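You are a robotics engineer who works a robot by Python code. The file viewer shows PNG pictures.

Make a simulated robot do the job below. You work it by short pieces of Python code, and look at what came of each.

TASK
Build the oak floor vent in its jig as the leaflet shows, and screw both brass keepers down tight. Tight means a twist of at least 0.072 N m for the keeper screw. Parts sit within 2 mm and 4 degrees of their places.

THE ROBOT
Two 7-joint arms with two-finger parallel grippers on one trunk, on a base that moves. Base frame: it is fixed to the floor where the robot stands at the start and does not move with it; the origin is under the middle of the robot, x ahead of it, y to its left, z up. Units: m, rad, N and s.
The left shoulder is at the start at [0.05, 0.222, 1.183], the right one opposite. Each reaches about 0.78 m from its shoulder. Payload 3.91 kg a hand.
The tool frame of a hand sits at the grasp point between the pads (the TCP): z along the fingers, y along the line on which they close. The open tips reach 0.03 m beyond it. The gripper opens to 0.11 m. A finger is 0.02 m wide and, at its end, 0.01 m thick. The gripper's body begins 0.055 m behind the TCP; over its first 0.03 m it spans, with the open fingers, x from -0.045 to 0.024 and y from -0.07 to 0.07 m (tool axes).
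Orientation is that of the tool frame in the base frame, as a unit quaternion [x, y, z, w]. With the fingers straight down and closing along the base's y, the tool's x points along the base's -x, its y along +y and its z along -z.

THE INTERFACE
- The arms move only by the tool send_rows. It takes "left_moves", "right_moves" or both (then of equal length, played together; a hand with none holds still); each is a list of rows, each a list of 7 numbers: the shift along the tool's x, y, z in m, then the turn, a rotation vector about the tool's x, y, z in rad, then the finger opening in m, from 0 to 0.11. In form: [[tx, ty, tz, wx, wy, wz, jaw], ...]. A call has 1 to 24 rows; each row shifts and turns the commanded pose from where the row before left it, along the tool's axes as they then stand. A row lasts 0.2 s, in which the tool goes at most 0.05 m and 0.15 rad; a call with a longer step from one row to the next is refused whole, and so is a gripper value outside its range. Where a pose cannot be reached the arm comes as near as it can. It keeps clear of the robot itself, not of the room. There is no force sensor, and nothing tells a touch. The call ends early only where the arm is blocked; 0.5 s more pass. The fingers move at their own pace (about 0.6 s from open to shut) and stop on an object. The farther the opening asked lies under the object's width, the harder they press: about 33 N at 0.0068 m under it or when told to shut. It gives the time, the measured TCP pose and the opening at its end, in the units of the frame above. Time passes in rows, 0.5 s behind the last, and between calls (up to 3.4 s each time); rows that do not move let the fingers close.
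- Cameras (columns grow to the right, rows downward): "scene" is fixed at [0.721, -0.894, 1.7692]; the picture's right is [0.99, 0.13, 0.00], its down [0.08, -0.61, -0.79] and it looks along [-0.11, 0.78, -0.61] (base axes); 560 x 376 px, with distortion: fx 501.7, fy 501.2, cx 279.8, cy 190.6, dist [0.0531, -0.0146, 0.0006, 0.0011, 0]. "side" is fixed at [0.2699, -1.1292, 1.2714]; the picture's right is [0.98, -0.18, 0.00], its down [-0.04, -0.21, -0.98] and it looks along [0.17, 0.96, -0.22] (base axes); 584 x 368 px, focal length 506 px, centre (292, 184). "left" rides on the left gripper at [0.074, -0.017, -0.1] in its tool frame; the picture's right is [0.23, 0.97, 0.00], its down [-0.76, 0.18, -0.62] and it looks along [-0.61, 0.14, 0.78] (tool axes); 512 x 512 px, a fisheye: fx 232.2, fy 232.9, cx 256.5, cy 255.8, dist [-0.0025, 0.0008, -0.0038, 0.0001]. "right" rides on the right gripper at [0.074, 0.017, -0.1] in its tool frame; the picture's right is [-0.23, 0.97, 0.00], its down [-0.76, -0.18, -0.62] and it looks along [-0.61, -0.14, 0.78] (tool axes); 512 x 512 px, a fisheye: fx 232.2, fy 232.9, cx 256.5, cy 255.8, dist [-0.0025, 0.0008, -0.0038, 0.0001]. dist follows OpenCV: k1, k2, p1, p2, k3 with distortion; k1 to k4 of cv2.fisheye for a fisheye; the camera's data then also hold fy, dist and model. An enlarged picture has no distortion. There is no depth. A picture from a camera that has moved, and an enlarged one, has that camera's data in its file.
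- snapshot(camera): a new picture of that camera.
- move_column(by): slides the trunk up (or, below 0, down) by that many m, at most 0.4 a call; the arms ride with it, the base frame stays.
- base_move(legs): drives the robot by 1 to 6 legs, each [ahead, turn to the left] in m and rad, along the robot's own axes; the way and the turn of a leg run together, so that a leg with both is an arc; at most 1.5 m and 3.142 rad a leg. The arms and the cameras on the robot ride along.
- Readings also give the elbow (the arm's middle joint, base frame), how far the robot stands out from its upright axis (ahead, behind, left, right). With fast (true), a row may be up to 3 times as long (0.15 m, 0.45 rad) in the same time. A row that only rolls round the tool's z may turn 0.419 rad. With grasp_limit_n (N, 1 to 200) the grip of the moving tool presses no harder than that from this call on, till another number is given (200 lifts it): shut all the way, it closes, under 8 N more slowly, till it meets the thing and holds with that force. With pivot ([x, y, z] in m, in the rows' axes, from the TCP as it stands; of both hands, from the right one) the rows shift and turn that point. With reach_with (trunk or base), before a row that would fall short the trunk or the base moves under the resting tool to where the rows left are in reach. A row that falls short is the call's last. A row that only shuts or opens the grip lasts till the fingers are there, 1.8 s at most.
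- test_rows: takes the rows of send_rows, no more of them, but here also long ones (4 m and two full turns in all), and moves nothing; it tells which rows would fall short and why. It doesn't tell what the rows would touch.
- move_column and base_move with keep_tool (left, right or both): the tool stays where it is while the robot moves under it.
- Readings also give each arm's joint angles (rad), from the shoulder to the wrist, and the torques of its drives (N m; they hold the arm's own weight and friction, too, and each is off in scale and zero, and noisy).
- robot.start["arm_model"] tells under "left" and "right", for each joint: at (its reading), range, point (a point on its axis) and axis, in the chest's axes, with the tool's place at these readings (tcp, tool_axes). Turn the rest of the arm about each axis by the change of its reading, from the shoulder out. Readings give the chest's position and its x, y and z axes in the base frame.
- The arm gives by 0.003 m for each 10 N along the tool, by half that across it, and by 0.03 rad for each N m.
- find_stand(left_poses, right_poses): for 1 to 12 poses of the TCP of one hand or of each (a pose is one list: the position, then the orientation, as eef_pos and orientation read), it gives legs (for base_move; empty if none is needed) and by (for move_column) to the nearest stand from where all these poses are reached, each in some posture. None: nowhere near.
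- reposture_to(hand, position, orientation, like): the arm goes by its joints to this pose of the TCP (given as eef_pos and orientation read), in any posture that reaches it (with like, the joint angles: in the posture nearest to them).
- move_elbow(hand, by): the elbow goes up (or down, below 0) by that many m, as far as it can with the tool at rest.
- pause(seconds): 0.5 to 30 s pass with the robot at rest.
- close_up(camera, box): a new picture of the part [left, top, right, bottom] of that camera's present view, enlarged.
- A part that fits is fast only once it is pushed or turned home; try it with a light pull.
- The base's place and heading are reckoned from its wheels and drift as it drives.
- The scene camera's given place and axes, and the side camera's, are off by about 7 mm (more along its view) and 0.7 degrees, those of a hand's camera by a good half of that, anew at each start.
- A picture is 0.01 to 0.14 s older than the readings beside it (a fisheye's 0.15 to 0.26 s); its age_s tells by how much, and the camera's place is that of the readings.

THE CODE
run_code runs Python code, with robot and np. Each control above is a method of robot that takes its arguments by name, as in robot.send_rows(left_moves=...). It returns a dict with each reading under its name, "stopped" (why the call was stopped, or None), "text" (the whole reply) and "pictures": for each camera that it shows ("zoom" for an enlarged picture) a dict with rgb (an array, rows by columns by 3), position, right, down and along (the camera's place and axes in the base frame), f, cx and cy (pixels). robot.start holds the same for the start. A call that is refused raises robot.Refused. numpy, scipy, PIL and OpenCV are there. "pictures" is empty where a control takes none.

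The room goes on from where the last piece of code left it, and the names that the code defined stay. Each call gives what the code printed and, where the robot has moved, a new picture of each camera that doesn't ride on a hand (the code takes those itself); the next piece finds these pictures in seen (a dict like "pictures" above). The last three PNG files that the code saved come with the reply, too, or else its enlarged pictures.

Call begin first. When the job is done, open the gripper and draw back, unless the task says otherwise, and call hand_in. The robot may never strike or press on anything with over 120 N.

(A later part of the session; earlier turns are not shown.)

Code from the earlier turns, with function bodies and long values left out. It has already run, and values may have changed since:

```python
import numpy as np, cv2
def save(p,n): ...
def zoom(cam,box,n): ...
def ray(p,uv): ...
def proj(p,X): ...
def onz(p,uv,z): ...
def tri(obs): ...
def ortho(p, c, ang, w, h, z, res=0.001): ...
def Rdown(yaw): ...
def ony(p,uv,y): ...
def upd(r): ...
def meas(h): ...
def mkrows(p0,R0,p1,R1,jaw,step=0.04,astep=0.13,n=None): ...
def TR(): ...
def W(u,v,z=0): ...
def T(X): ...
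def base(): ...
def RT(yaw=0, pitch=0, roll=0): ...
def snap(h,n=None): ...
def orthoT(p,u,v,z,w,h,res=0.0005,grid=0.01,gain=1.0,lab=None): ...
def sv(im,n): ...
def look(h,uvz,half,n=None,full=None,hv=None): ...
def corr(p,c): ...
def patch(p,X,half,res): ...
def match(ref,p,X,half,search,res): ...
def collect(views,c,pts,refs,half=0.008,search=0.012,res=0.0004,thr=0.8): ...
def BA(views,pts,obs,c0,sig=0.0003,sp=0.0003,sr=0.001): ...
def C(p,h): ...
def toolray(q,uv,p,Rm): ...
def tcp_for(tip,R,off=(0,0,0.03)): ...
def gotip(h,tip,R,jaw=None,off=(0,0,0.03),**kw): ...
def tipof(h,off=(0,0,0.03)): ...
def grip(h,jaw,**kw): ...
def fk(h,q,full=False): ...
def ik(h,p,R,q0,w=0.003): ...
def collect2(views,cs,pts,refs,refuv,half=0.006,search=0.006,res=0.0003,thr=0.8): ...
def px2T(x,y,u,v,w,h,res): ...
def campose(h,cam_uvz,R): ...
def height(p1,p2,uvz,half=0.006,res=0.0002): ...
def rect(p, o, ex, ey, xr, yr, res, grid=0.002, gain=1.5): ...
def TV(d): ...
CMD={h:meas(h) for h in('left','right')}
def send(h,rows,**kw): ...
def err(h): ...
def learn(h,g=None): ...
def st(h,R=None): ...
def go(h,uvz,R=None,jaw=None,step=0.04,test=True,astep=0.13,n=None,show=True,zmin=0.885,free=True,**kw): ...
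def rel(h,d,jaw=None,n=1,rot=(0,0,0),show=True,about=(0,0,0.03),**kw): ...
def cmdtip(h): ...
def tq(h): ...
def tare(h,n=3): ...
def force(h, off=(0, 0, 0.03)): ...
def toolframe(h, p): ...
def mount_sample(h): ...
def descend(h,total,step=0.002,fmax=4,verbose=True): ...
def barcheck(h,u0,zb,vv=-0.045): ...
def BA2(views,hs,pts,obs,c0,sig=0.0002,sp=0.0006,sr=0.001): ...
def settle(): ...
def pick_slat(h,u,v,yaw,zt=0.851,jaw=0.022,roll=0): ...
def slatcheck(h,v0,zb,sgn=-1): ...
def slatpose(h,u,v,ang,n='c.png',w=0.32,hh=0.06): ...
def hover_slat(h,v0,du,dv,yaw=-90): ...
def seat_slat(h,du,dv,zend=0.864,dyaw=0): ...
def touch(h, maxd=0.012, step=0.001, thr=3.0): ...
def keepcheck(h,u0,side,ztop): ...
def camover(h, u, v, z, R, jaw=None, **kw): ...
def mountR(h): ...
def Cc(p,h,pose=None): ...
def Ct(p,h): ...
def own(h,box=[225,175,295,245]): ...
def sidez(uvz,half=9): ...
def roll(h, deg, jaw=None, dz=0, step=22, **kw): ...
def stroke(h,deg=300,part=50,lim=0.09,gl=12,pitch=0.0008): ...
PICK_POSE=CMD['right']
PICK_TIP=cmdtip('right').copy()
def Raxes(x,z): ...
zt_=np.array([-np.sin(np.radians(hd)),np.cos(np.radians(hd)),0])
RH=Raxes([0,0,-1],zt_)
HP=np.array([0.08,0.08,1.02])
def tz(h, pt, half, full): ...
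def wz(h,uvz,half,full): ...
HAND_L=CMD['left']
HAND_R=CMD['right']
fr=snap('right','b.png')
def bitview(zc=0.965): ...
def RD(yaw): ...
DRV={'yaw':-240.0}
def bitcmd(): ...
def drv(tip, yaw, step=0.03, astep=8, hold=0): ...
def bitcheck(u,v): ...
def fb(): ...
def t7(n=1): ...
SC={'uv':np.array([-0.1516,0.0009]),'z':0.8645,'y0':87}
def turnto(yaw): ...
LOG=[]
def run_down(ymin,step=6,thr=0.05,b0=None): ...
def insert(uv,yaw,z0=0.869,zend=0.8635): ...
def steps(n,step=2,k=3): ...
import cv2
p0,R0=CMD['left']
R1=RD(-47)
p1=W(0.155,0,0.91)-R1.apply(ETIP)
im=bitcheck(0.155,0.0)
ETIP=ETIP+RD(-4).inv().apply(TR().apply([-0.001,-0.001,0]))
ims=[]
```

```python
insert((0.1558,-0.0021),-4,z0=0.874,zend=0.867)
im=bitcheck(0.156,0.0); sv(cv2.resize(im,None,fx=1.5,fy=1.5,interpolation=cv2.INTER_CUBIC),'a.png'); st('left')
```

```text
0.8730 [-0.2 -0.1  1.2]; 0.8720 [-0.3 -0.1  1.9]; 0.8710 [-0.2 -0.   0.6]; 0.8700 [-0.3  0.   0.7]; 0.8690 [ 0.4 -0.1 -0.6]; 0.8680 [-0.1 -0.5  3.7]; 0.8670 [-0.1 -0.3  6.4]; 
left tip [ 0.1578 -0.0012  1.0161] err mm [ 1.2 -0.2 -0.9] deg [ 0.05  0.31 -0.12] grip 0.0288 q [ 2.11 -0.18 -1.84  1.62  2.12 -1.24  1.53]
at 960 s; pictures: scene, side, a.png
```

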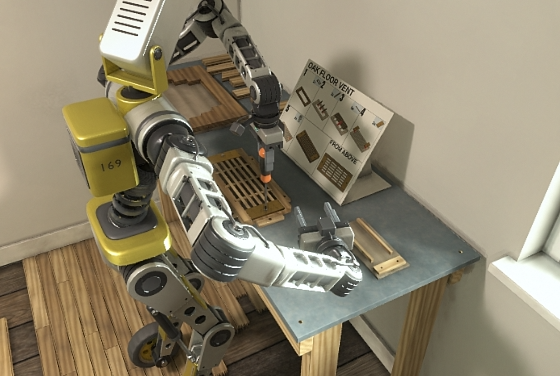

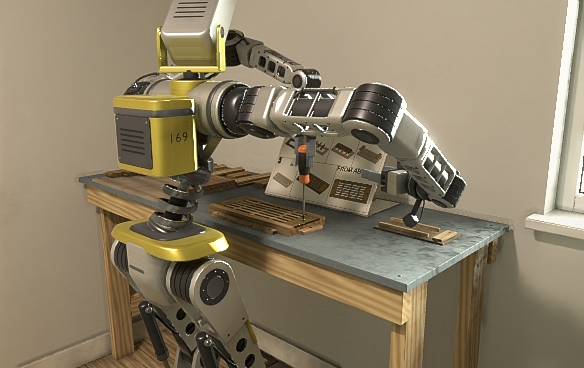

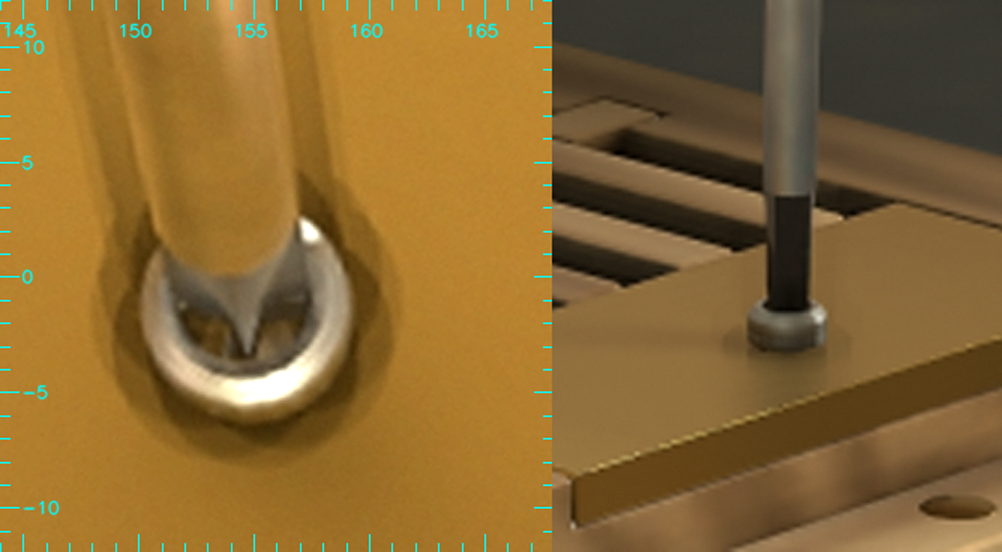

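```python
SC['z']=0.8663; turnto(-4)
LOGL=LOG; LOG=[]
hit=run_down(-124,step=6,thr=0.06,b0=0.015)
print(hit); print(np.round(np.array(LOG),3)); st('left')
```

```text
False
[[ -10.       0.02     0.456   -0.031    3.167   -0.12 ]
 [ -16.      -0.01    -0.168   -0.324    4.643    0.147]
 [ -22.       0.015   -0.056    0.12     2.982    0.231]
 [ -28.       0.025   -0.027   -0.003    2.535    0.131]
 [ -34.      -0.015   -0.095    0.178    3.231    0.055]
 [ -40.      -0.01    -0.003    0.007    3.28    -0.02 ]
 [ -46.      -0.005   -0.103    0.055    2.889   -0.104]
 [ -52.      -0.005   -0.243    0.277    2.903    0.014]
 [ -58.       0.01    -0.055    0.014    3.341   -0.032]
 [ -64.      -0.015    0.033    0.221    2.973    0.076]
 [ -70.       0.005   -0.254    0.235    3.073    0.013]
 [ -76.       0.01    -0.058    0.303    3.137    0.068]
 [ -82.      -0.015   -0.278    0.517    2.771    0.296]
 [ -88.       0.025   -0.118    0.371    2.086    0.093]
 [ -94.      -0.015   -0.176    0.462    3.524   -0.21 ]
 [-100.       0.01    -0.128    0.56     2.665    0.286]
 [-106.       0.03     0.23     0.998    2.353    0.087]
 [-112.       0.01    -0.083    0.522    2.836   -0.148]
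 [-118.      -0.015   -0.075    0.562    1.634   -0.001]
 [-124.       0.045    0.031    0.683    2.864   -0.086]]
left tip [ 0.155  -0.0045  1.0149] err mm [-0.9 -1.2 -1.1] deg [ 0.36  0.59 -0.09] grip 0.0288 q [ 1.88 -0.12 -1.64  1.66  1.85 -1.44 -0.44]
at 986 s; pictures: scene, side
```

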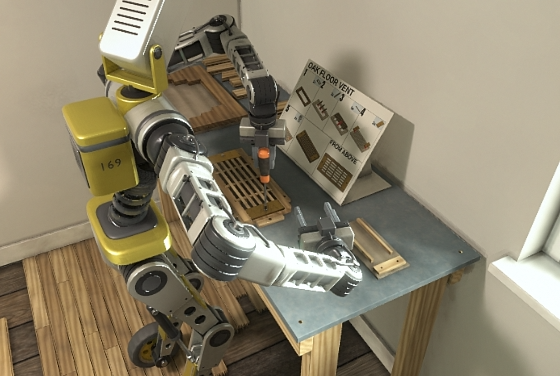

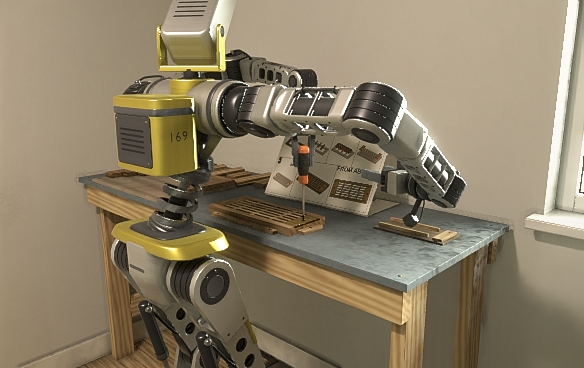

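```python
SC['z']=0.8653; n0=len(LOG)
hit=run_down(-256,step=6,thr=0.06,b0=0.01)
print(hit); print(np.round(np.array(LOG[n0:]),3)); st('left')
uv=SC['uv']
drv((*uv,0.869),DRV['yaw']+3,step=0.002); drv((*uv,0.875),DRV['yaw'],step=0.003); drv((*uv,0.892),DRV['yaw'],step=0.01); settle()
im=bitcheck(0.156,0.0); sv(cv2.resize(im,None,fx=1.6,fy=1.6,interpolation=cv2.INTER_CUBIC),'a.png'); print(DRV)
```

```text
False
[[-130.       0.      -0.071    0.93     3.801   -0.325]
 [-136.       0.005   -0.201    0.665    4.727    0.228]
 [-142.      -0.015   -0.011    0.997    3.971    0.035]
 [-148.       0.005    0.019    0.971    4.171   -0.133]
 [-154.       0.02    -0.25     1.449    4.006    0.306]
 [-160.       0.015   -0.116    1.456    3.208    0.149]
 [-166.       0.03    -0.008    1.637    3.135    0.255]
 [-172.      -0.01    -0.487    1.89     3.905    0.143]
 [-178.       0.01     0.111    1.431    3.779   -0.095]
 [-184.      -0.005    0.125    1.381    3.438    0.141]
 [-190.       0.005    0.131    1.728    3.621   -0.004]
 [-196.       0.015   -0.076    1.688    3.417   -0.208]
 [-202.       0.005   -0.07     1.168    3.022   -0.108]
 [-208.       0.05     0.058    1.865    3.442    0.021]
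 [-214.      -0.005    0.246    1.647    3.185   -0.059]
 [-220.      -0.02    -0.35     1.264    2.717    0.208]
 [-226.       0.01     0.152    2.013    1.551   -0.103]
 [-232.      -0.03     0.271    2.013    3.586    0.014]
 [-238.       0.02     0.088    1.963    4.025   -0.034]
 [-244.      -0.025    0.241    2.064    2.991    0.074]
 [-250.       0.       0.155    2.085    2.801   -0.101]
 [-256.       0.005    0.214    1.509    3.263   -0.044]]
left tip [ 0.1532 -0.0011  1.0151] err mm [-1.3  0.   0.3] deg [ 0.65  0.02 -0.04] grip 0.0288 q [ 1.73 -0.1  -1.52  1.65  1.74 -1.59 -2.73]
{'yaw': -253}
at 1016 s; pictures: scene, side, a.png
```

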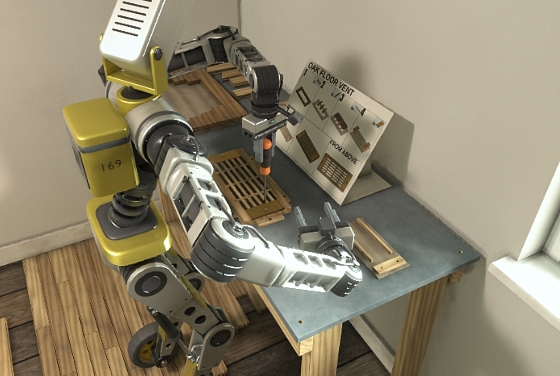

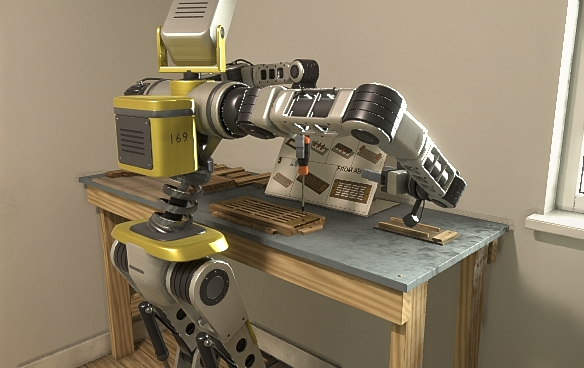

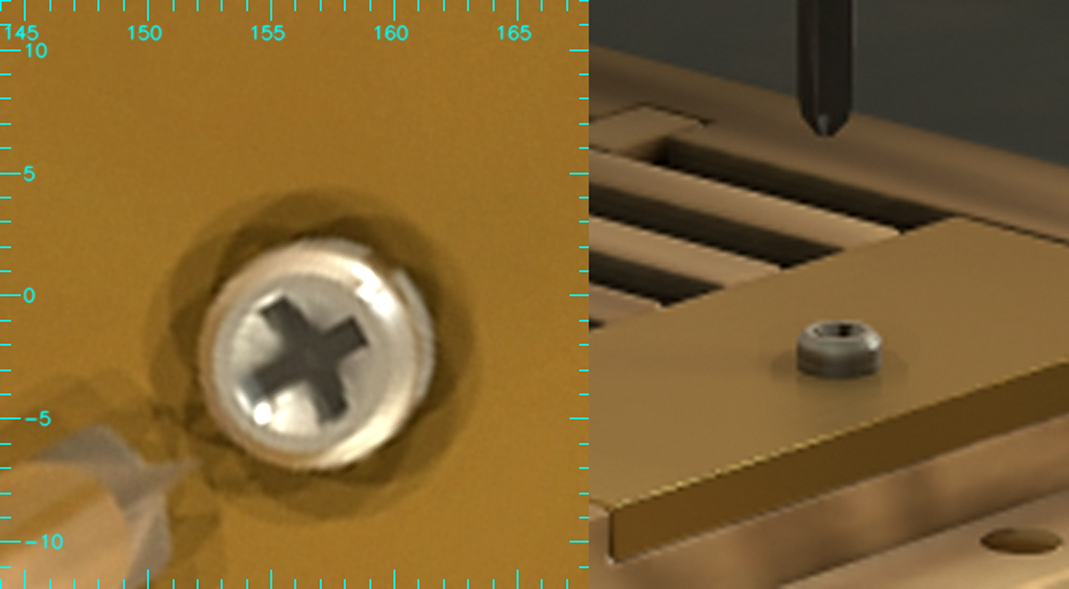

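```python
drv((0.1558,-0.0021,0.892),29); drv((0.1558,-0.0021,0.876),29,step=0.005); settle()
im=bitcheck(0.156,0.0); sv(cv2.resize(im,None,fx=1.6,fy=1.6,interpolation=cv2.INTER_CUBIC),'a.png'); st('left')
```

```text
left tip [ 0.1548 -0.0001  1.0261] err mm [-0.9  0.3  0.1] deg [ 0.56  0.71 -0.29] grip 0.0288 q [ 2.29 -0.22 -1.96  1.62  2.34 -1.13  1.97]
at 1026 s; pictures: scene, side, a.png
```

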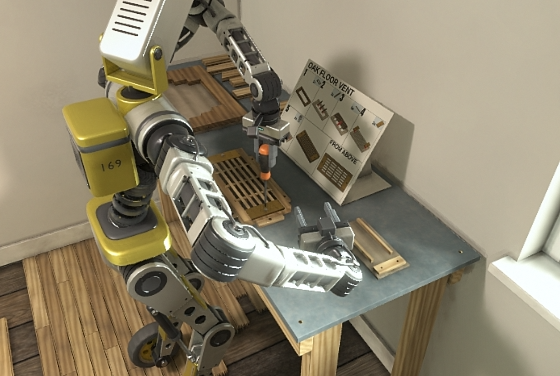

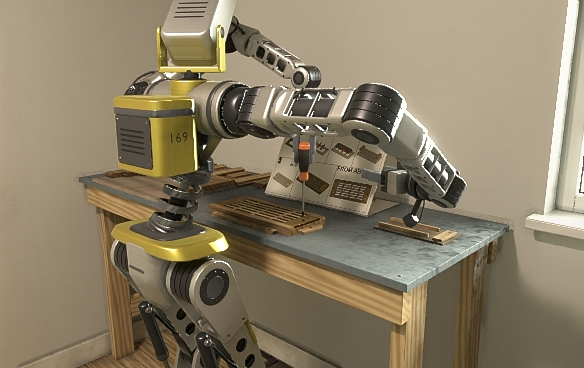

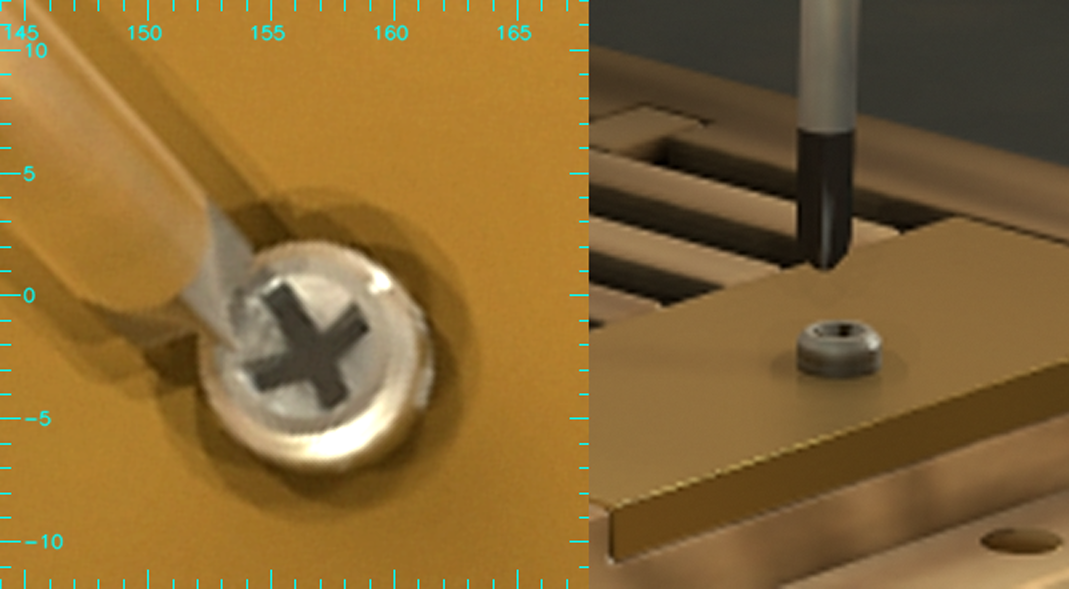

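```python
drv((0.1578,-0.0023,0.874),29,step=0.005); settle()
im=bitcheck(0.156,0.0); sv(cv2.resize(im,None,fx=1.6,fy=1.6,interpolation=cv2.INTER_CUBIC),'a.png'); st('left')
```

```text
left tip [ 0.1577 -0.002   1.0225] err mm [ 0.  -1.4 -1.5] deg [ 0.56  0.71 -0.29] grip 0.0288 q [ 2.28 -0.23 -1.96  1.61  2.34 -1.13  1.98]
at 1027 s; pictures: scene, side, a.png
```

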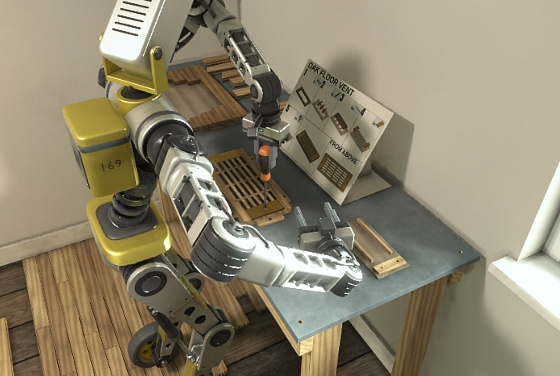

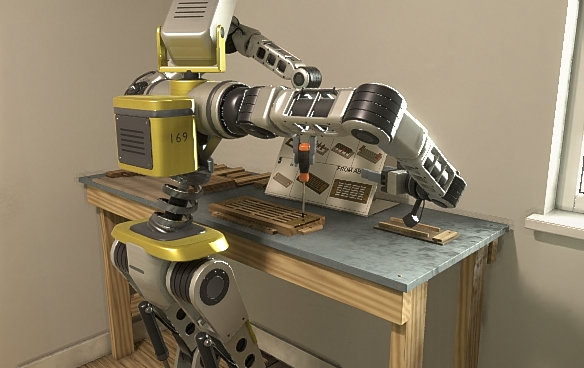

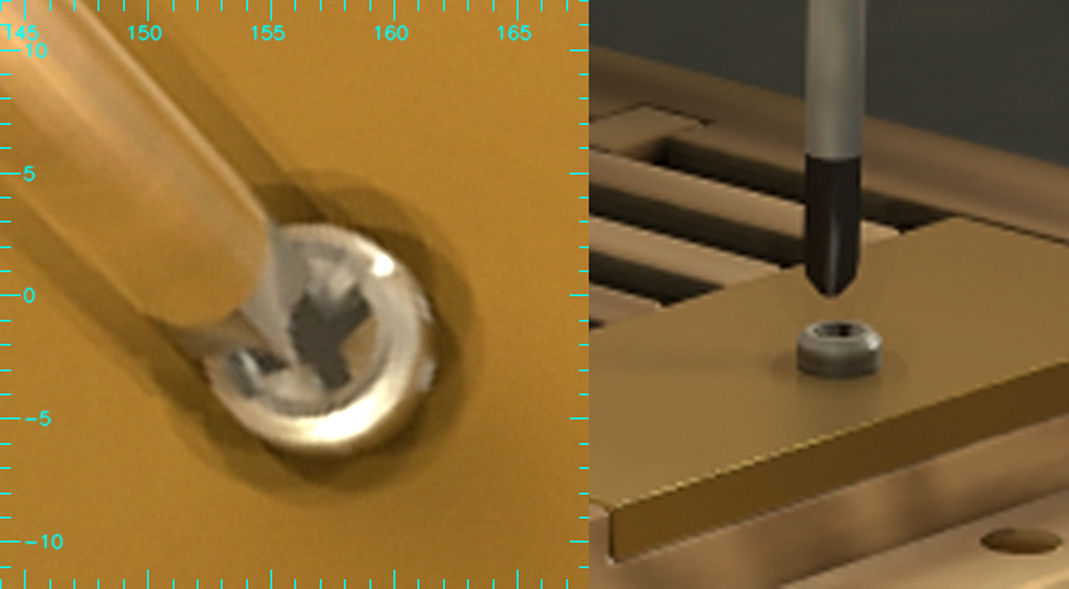

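```python
insert((0.1581,-0.0016),29,z0=0.873,zend=0.865)
im=bitcheck(0.156,0.0); sv(cv2.resize(im,None,fx=1.5,fy=1.5,interpolation=cv2.INTER_CUBIC),'a.png'); st('left')
```

```text
0.8720 [-0.2 -0.2  1.4]; 0.8710 [-0.1 -0.2  1.9]; 0.8700 [-0.2 -0.3  1.1]; 0.8690 [-0.  -0.2  1.2]; 0.8680 [-0.1 -0.2  0.7]; 0.8670 [ 0.  -0.2  2.5]; 0.8660 [ 0.  -0.1  2.6]; 0.8650 [-0.3 -0.4  7.1]; 
left tip [ 0.1578 -0.0001  1.0167] err mm [-0.2 -0.1  1.7] deg [ 0.32  0.61 -0.29] grip 0.0288 q [ 2.25 -0.22 -1.96  1.61  2.3  -1.13  2.  ]
at 1032 s; pictures: scene, side, a.png
```

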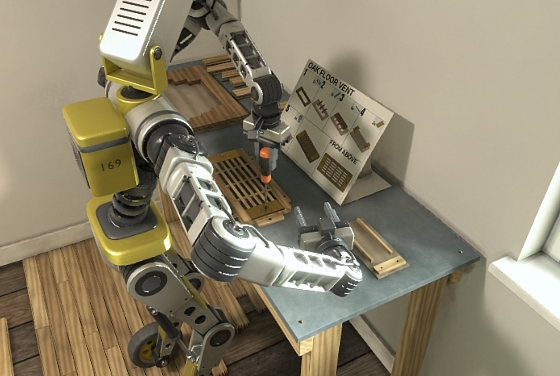

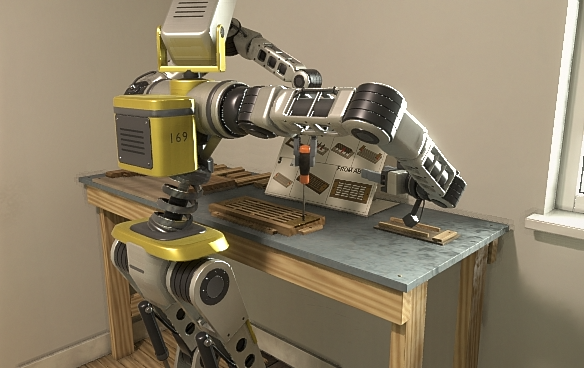

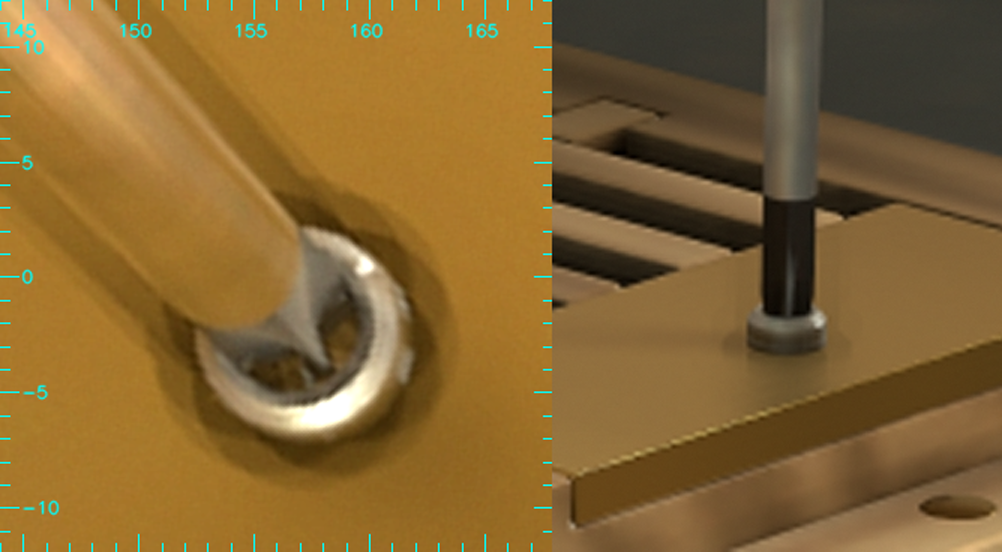

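```python
SC['z']=0.8635; SC['uv']=np.array([0.1573,-0.0016]); turnto(29); n0=len(LOG)
def run2(ymin,step=4,lim=-0.075):
    o=[]
    while DRV['yaw']-step>=ymin:
        turnto(DRV['yaw']-step); a=tq('left')[6]; F=fb(); settle(); b=tq('left')[6]
        o.append((DRV['yaw'],a,b,*F))
        if len(o)>=3 and np.mean([x[1] for x in o[-3:]])<lim: break
        if a<-0.22: break
    return np.array(o)
R2=run2(-160); print(np.round(R2,2)); st('left')
```

```text
[[ 25.    -0.02   0.01   0.01  -0.45   7.07]
 [ 21.    -0.02   0.03   0.4   -0.46   6.55]
 [ 17.     0.     0.     0.32  -0.57   6.32]
 [ 13.     0.01   0.02   0.32  -0.48   7.23]
 [  9.     0.06   0.01   0.57  -0.48   6.87]
 [  5.     0.09  -0.03   0.28  -1.13   7.07]
 [  1.     0.07   0.03   0.23  -0.83   6.63]
 [ -3.    -0.04   0.04   0.5   -1.16   7.31]
 [ -7.    -0.02   0.     1.    -0.62   6.5 ]
 [-11.    -0.02   0.01   0.79  -0.56   6.07]
 [-15.    -0.02  -0.02   0.55  -0.68   5.65]
 [-19.     0.04   0.05   0.25  -0.96   6.04]
 [-23.     0.     0.01   0.58  -0.92   5.87]
 [-27.     0.01   0.    -0.08  -1.51   6.62]
 [-31.    -0.04   0.05   0.64  -1.24   5.88]
 [-35.    -0.04  -0.01   0.69  -0.69   5.58]
 [-39.     0.     0.02   0.29  -1.57   4.88]
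 [-43.    -0.05   0.01  -0.07  -1.54   5.72]
 [-47.    -0.03   0.03   0.54  -1.64   4.93]
 [-51.    -0.02  -0.01   1.08  -1.2    5.21]
 [-55.     0.     0.     0.7   -1.88   5.15]
 [-59.    -0.03   0.03   0.53  -1.78   5.  ]
 [-63.    -0.07  -0.04  -0.21  -1.19   5.11]
 [-67.     0.01  -0.01   0.12  -1.74   5.65]
 [-71.    -0.06   0.     0.27  -1.3    5.07]
 [-75.    -0.03   0.    -0.23  -1.56   5.02]
 [-79.    -0.04  -0.02  -0.38  -2.01   5.24]
 [-83.    -0.01  -0.03  -0.28  -1.68   5.54]
 [-87.    -0.13  -0.05  -0.39  -1.96   5.04]
 [-91.    -0.07   0.    -0.07  -1.59   4.62]
 [-95.    -0.06  -0.01  -0.63  -2.49   5.39]]
left tip [ 0.1573 -0.0006  1.0155] err mm [-0.8  2.2  2.3] deg [-0.47  0.43  0.12] grip 0.0288 q [ 1.97 -0.14 -1.72  1.64  1.96 -1.36  0.02]
at 1071 s; pictures: scene, side
```

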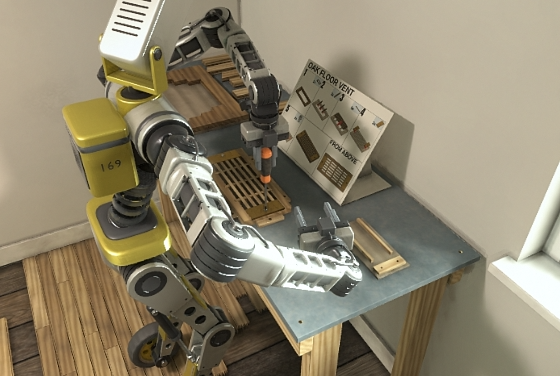

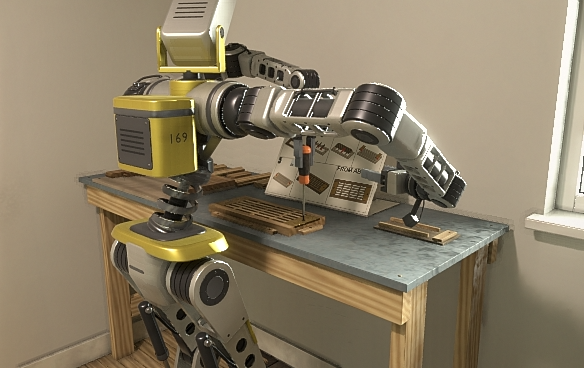

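```python
SC['z']=0.8627; SC['uv']=np.array([0.1570,-0.0028]); turnto(DRV['yaw'])
R3=run2(-146,step=3,lim=-0.15); print(np.round(R3,2)); st('left')
```

```text
[[ -98.     -0.11   -0.06   -0.03   -1.53    7.47]
 [-101.     -0.14   -0.06   -0.06   -1.54    6.28]
 [-104.     -0.08   -0.02   -0.39   -1.91    5.98]
 [-107.     -0.12   -0.05   -0.06   -1.47    6.02]
 [-110.     -0.12   -0.05   -0.1    -1.14    6.35]
 [-113.     -0.13   -0.02   -0.34   -1.43    6.61]
 [-116.     -0.07   -0.04   -0.17   -1.45    6.17]
 [-119.     -0.15   -0.11   -0.02   -1.49    6.13]
 [-122.     -0.16   -0.03   -0.24   -1.62    6.83]
 [-125.     -0.1    -0.07   -0.28   -1.98    4.02]
 [-128.     -0.14   -0.03   -0.42   -1.46    5.91]
 [-131.     -0.09   -0.07   -0.39   -1.29    6.29]
 [-134.     -0.13   -0.1    -0.33   -1.69    6.06]
 [-137.     -0.15   -0.11   -0.04   -1.08    6.46]
 [-140.     -0.11   -0.1    -0.34   -1.24    6.29]
 [-143.     -0.09   -0.07   -0.43   -1.31    6.91]
 [-146.     -0.21   -0.12   -0.07   -1.53    6.58]]
left tip [ 0.156  -0.0034  1.0159] err mm [-0.6  0.8  3.6] deg [0.03 0.5  0.25] grip 0.0288 q [ 1.89 -0.11 -1.65  1.66  1.87 -1.43 -0.83]
at 1090 s; pictures: scene, side
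```

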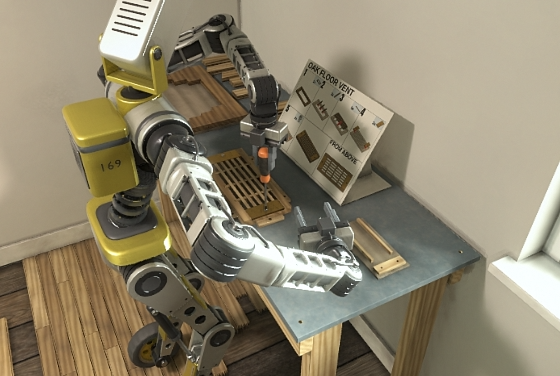

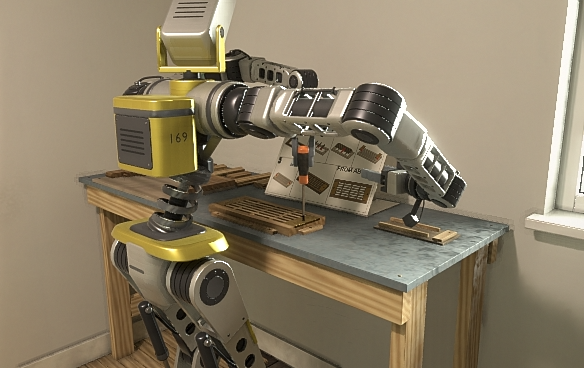

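```python
R4=run2(-152,step=3,lim=-0.3); print(np.round(R4,2))
uv=SC['uv']
drv((*uv,0.868),DRV['yaw']+4,step=0.002); drv((*uv,0.875),DRV['yaw'],step=0.003); drv((*uv,0.895),DRV['yaw'],step=0.01); settle()
im=bitcheck(0.156,0.0); sv(cv2.resize(im,None,fx=1.6,fy=1.6,interpolation=cv2.INTER_CUBIC),'a.png'); print(DRV)
```

```text
[[-149.     -0.19   -0.12   -0.29   -1.29    3.18]
 [-152.     -0.18   -0.17    0.26   -1.55    5.49]]
{'yaw': -148}
at 1095 s; pictures: scene, side, a.png
```

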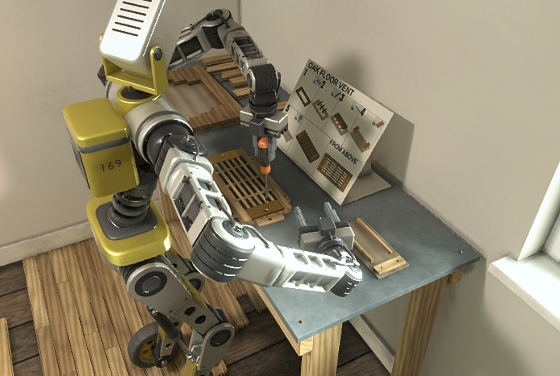

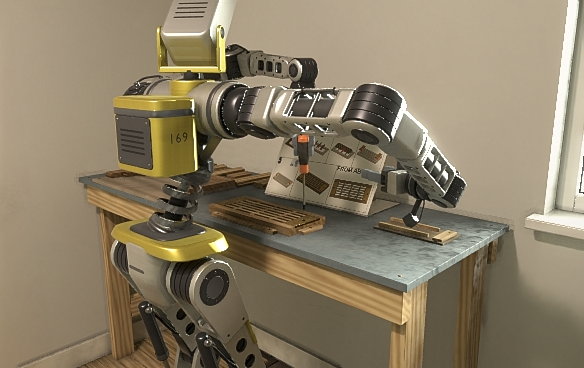

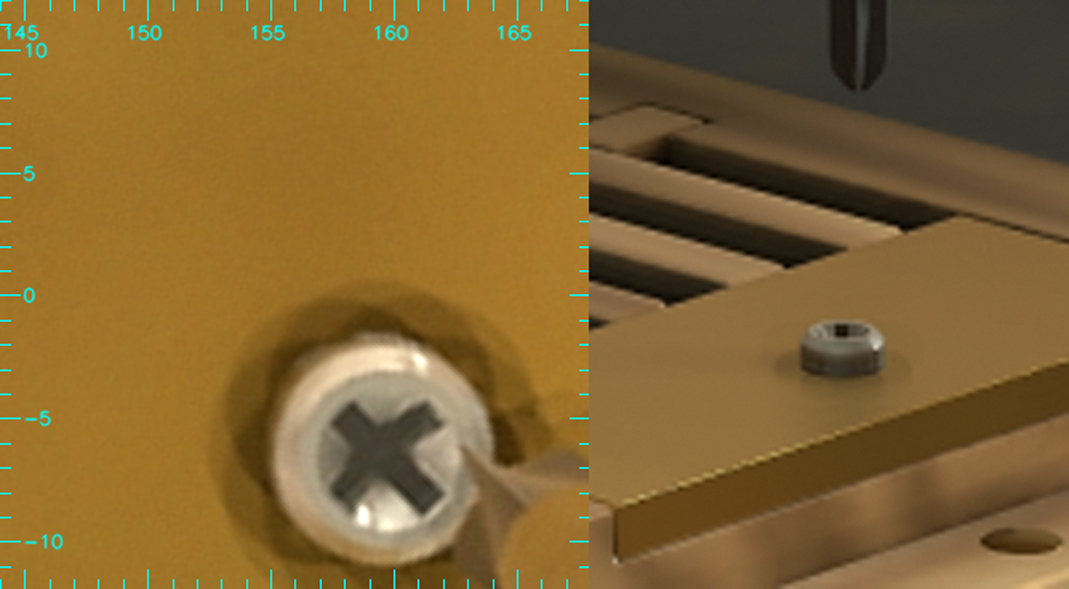

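```python
print(T(HAND_L[0]),T(HAND_R[0]),HP, np.degrees((HAND_L[1].inv()*RD(-15)).as_rotvec()), np.degrees((HAND_R[1].inv()*RH).as_rotvec()))
print(PICK_TIP, T(PICK_POSE[0]))
drv((0.157,-0.003,0.905),-148); drv((0.157,-0.003,0.905),-15)
drv((0.08,0.08,0.905),-15); drv((0.08,0.08,0.895),-15); settle(); st('left')
print(T(CMD['left'][0]))
go('right',(0.25,0.08-(0.25-0.08)*0.2588/0.9659,1.02),RH,0.06,free=False)
f=snap('right','a.png'); f2=snap('left'); o=own('left',[200,170,330,300]); save(o,'b.png')
```

```text
[0.0767 0.081  1.0749] [0.099  0.0747 1.0201] [0.08 0.08 1.02] [-1.7835 -0.0475  0.0089] [-0.0051 -0.016   0.0111]
[0.3145 0.3037 0.8445] [0.3171 0.3042 0.8744]
left tip [0.0798 0.0854 1.0441] err mm [-0.9  4.2 -0.9] deg [0.61 0.8  0.07] grip 0.0288 q [ 2.14  0.05 -1.94  1.58  2.15 -1.3   1.05]
[0.0816 0.0807 1.075 ]
right tip [0.2211 0.0417 1.0208] err mm [ 0.1 -0.6  0.9] deg [ 0.05 -0.15 -0.04] grip 0.0598 q [ 1.07  1.57 -1.67  2.08  0.22  0.83  0.84]
at 1103 s; pictures: scene, side, a.png, b.png
```

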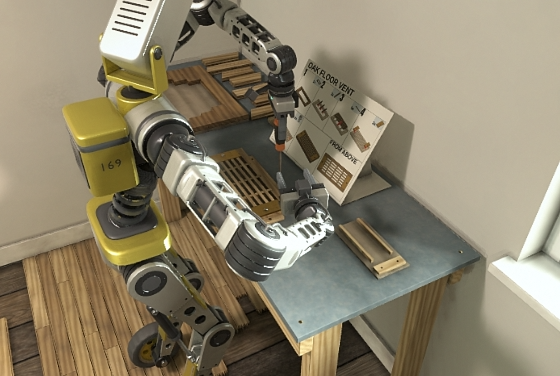

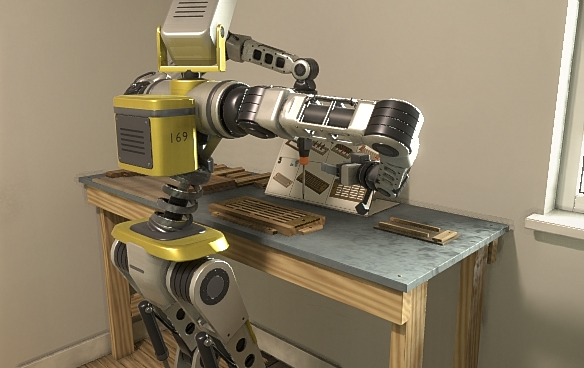

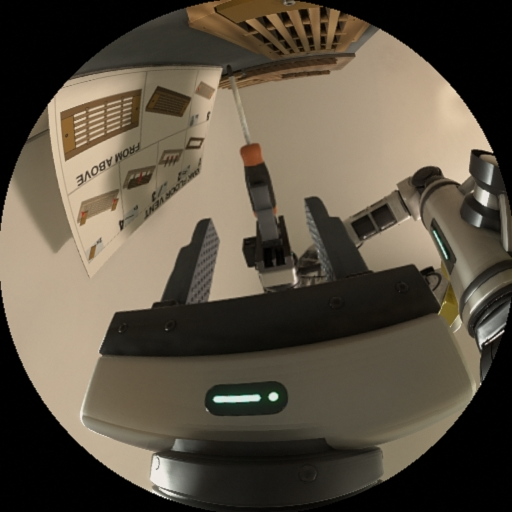

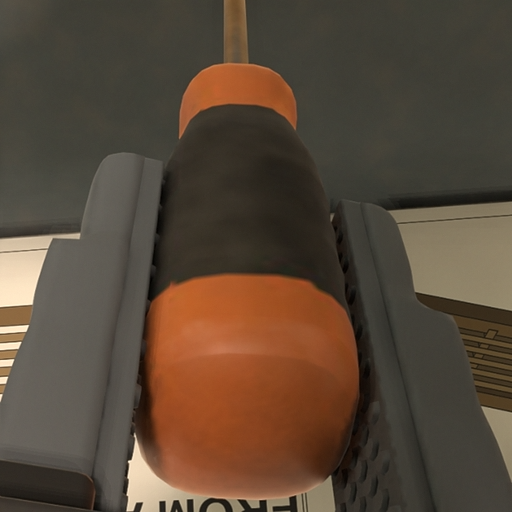

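```python
st('left')
hr=T(HAND_R[0])
go('right',hr-0.05*zt_,RH,0.06,step=0.025,free=False); settle(); st('left')
f=snap('right'); z=own('right',[176,100,356,300]); save(z,'a.png')
q=Cc(z,'right'); im=np.clip(z['rgb']*1.4,0,255).astype(np.uint8).copy()
for zz in [0.895,0.93,0.97,1.0,1.02,1.04]:
    x,y=proj(q,W(0.08,0.08,zz))[0]; cv2.circle(im,(int(x),int(y)),3,(0,255,0),-1)
sv(im,'a.png')
```

```text
left tip [0.0799 0.0855 1.0441] err mm [-0.9  4.3 -0.9] deg [0.61 0.8  0.07] grip 0.0288 q [ 2.14  0.05 -1.94  1.58  2.15 -1.3   1.04]
right tip [0.1166 0.0683 1.0209] err mm [-1.7 -1.2  0.9] deg [ 0.05 -0.15 -0.04] grip 0.0598 q [ 1.15  1.27 -1.7   2.15  0.41  0.48  0.68]
left tip [0.0798 0.0854 1.0441] err mm [-0.9  4.2 -0.9] deg [ 0.61  0.8  -0.05] grip 0.0288 q [ 2.16  0.04 -1.95  1.57  2.16 -1.3   1.04]
at 1105 s; pictures: scene, side, a.png
```

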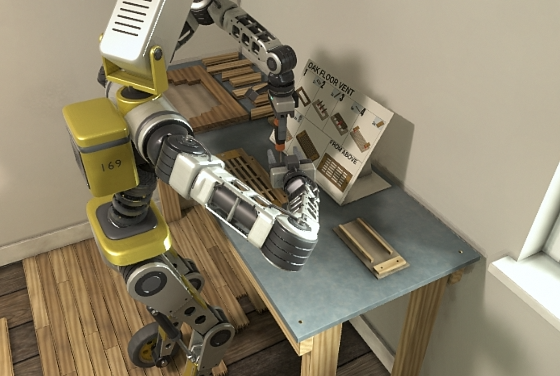

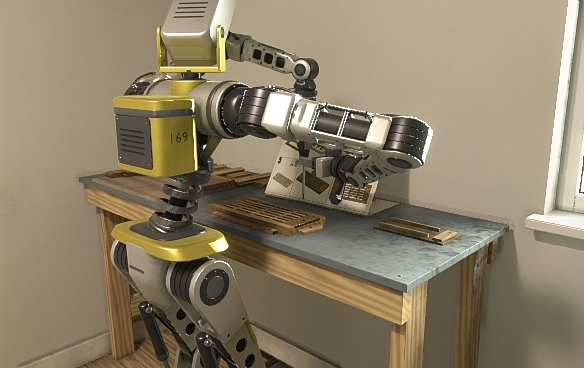

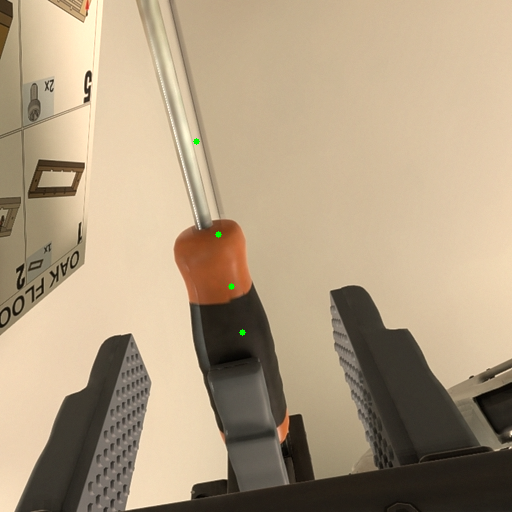

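```python
yv=np.array([0.2588,0.9659,0])
hr2=hr+0.0045*yv
go('right',hr2-0.025*zt_,RH,0.06,step=0.015,free=False); go('right',hr2,RH,0.06,step=0.015,free=False); settle(); st('left')
z=own('right',[156,130,376,350]); sv(np.clip(z['rgb']*1.4,0,255).astype(np.uint8),'a.png')
o=own('left',[180,150,350,320]); save(o,'b.png')
```

```text
right tip [0.0952 0.0802 1.0208] err mm [-0.1 -0.2  0.8] deg [ 0.05 -0.15 -0.04] grip 0.0598 q [ 1.13  1.19 -1.67  2.13  0.45  0.42  0.65]
right tip [0.0702 0.0875 1.021 ] err mm [-1.   0.6  1. ] deg [ 0.05 -0.15 -0.04] grip 0.0598 q [ 1.1   1.1  -1.62  2.11  0.49  0.34  0.62]
left tip [0.0798 0.0854 1.0442] err mm [-0.9  4.2 -0.8] deg [ 0.61  0.8  -0.05] grip 0.0288 q [ 2.16  0.04 -1.95  1.57  2.16 -1.3   1.04]
at 1107 s; pictures: scene, side, a.png, b.png
```

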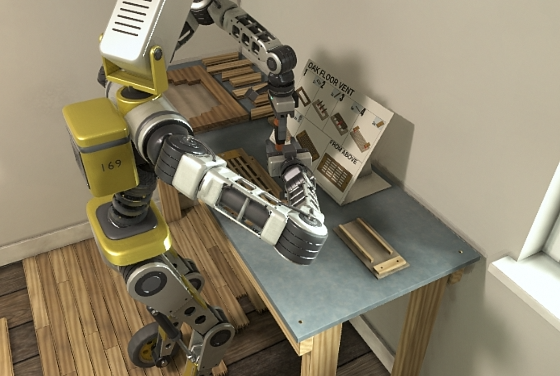

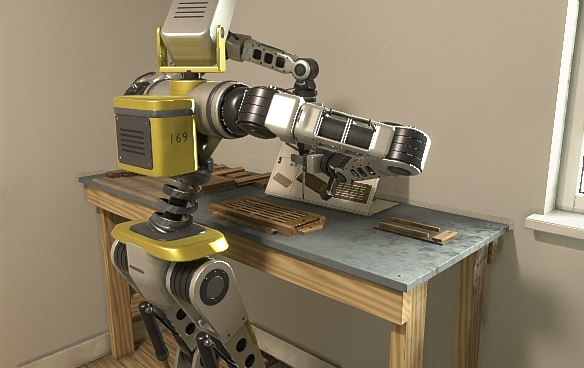

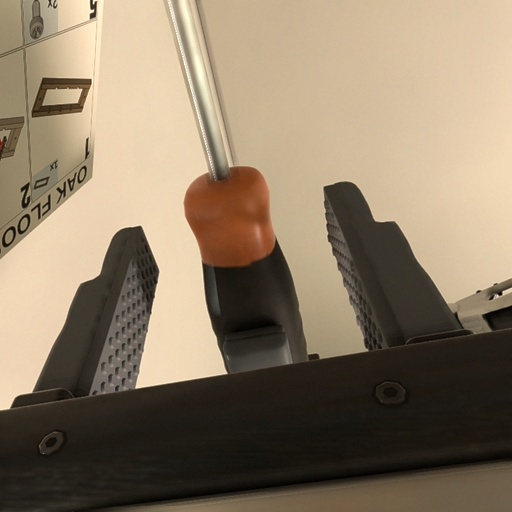

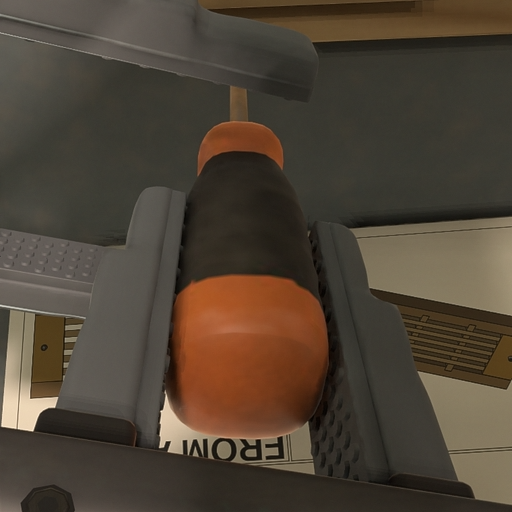

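```python
grip('right',0.036); grip('right',0.0); settle(); st('right'); st('left')
z=own('right',[156,130,376,350]); sv(np.clip(z['rgb']*1.4,0,255).astype(np.uint8),'a.png')
o=own('left',[180,150,350,320]); save(o,'b.png')
```

```text
right grip 0.036 tip [0.0704 0.0871 1.021 ]
right grip 0.0279 tip [0.0704 0.0869 1.0211]
right tip [0.0705 0.087  1.0211] err mm [-0.7  0.2  0.8] deg [ 0.25  0.26 -0.04] grip 0.0279 q [ 1.09  1.1  -1.61  2.11  0.49  0.35  0.61]
left tip [0.0799 0.0856 1.044 ] err mm [-0.9  4.4 -1. ] deg [ 0.71  0.76 -0.05] grip 0.0288 q [ 2.16  0.04 -1.96  1.58  2.16 -1.3   1.04]
at 1109 s; pictures: scene, side, a.png, b.png
```

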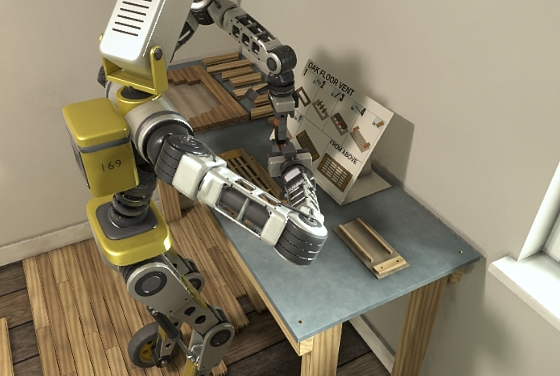

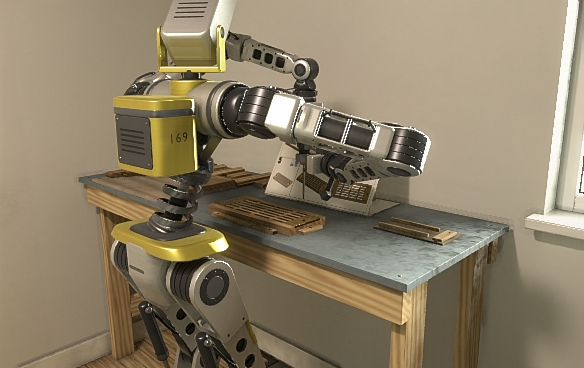

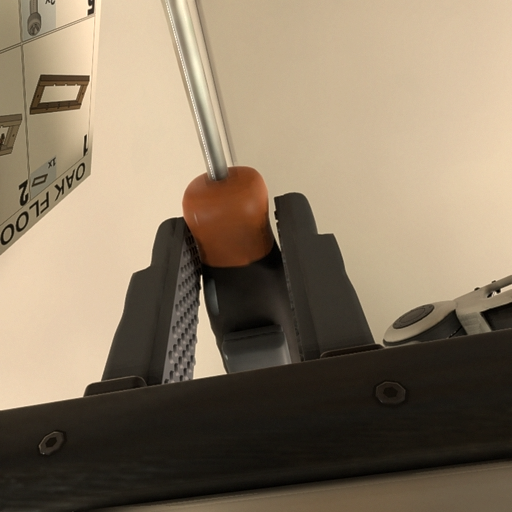

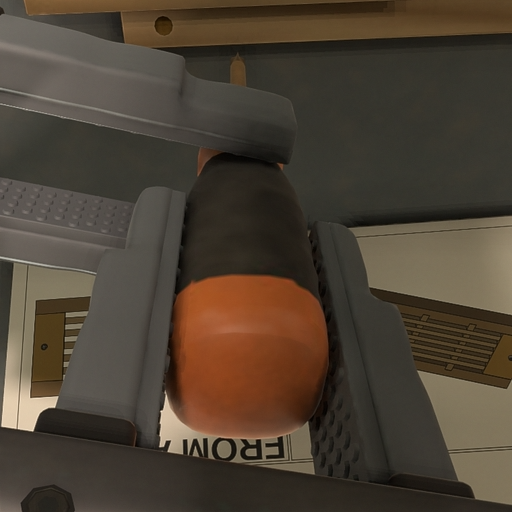

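```python
grip('left',0.036); grip('left',0.055); settle(); st('right')
pl_=T(CMD['left'][0])
go('left',pl_+[0,0,0.07],None,0.055,step=0.02,free=False)
z=own('right',[156,130,376,350]); sv(np.clip(z['rgb']*1.4,0,255).astype(np.uint8),'a.png')
o=own('left',[180,130,350,300]); save(o,'b.png'); st('right')
```

```text
left grip 0.0358 tip [0.0799 0.0856 1.0441]
left grip 0.0548 tip [0.0799 0.0857 1.0441]
right tip [0.0711 0.088  1.0206] err mm [-0.2  1.1  0.4] deg [ 0.2   0.16 -0.16] grip 0.0279 q [ 1.09  1.1  -1.61  2.11  0.49  0.35  0.61]
left tip [0.0809 0.0839 1.1149] err mm [ 0.2  2.9 -0.1] deg [ 0.25  0.85 -0.16] grip 0.0548 q [ 2.24  0.05 -1.87  1.47  2.25 -1.46  0.98]
right tip [0.071  0.088  1.0206] err mm [-0.2  1.1  0.3] deg [ 0.25  0.26 -0.04] grip 0.0279 q [ 1.09  1.1  -1.61  2.11  0.49  0.35  0.61]
at 1112 s; pictures: scene, side, a.png, b.png
```

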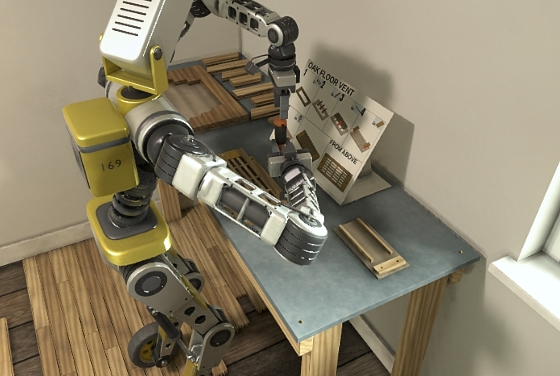

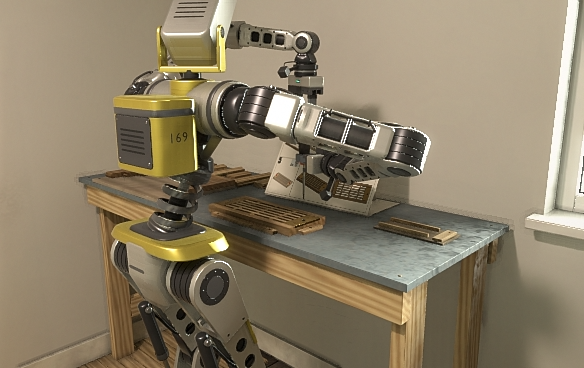

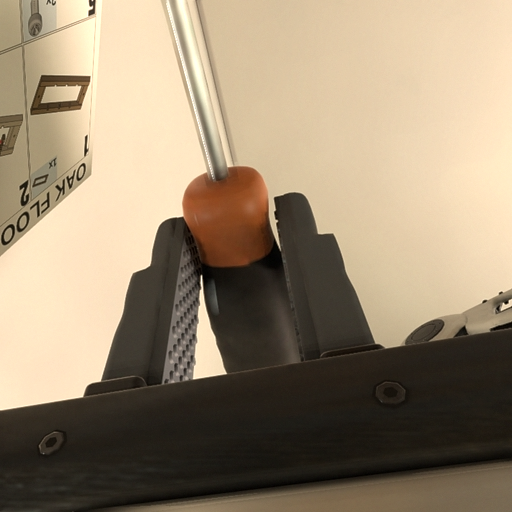

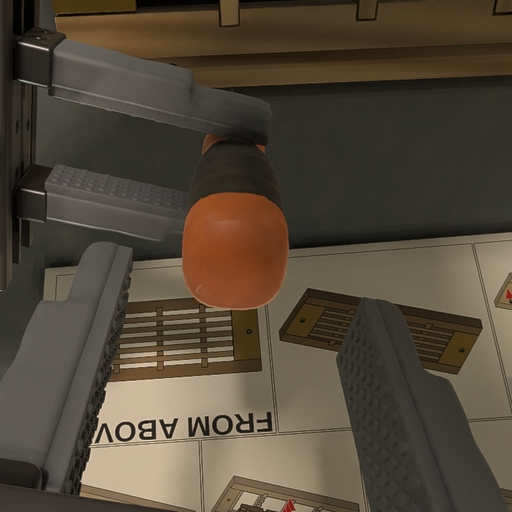

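```python
go('left',(0.04,0.05,1.17),None,0.055,free=False)
go('left',(-0.22,0.0,1.15),None,0.055,free=False)
go('right',(0.30,0.04,1.03),RH,0.0,step=0.03,free=False)
f=snap('right')
sv(np.hstack([np.clip(f['rgb']*1.2,0,255).astype(np.uint8),np.clip(fr['rgb']*1.2,0,255).astype(np.uint8)]),'a.png')
sv(np.hstack([cv2.resize(f['rgb'][40:260,190:320],None,fx=3,fy=3,interpolation=cv2.INTER_CUBIC),cv2.resize(fr['rgb'][40:260,190:320],None,fx=3,fy=3,interpolation=cv2.INTER_CUBIC)]),'b.png')
```

```text
left tip [0.0389 0.0534 1.1397] err mm [-0.3  3.  -0.3] deg [ 0.56  0.7  -0.05] grip 0.0548 q [ 2.34  0.21 -1.84  1.66  2.29 -1.48  1.01]
left tip [-0.2225  0.0062  1.1222] err mm [-1.7  5.8  2.2] deg [ 0.56  0.7  -0.05] grip 0.0548 q [ 2.48  1.12 -1.98  2.15  2.08 -1.74  0.7 ]
right tip [0.2705 0.0481 1.029 ] err mm [-0.5  0.4 -1.1] deg [0.2  0.16 0.07] grip 0.0279 q [ 1.15  1.63 -1.71  1.97  0.18  1.    0.93]
at 1117 s; pictures: scene, side, a.png, b.png
```

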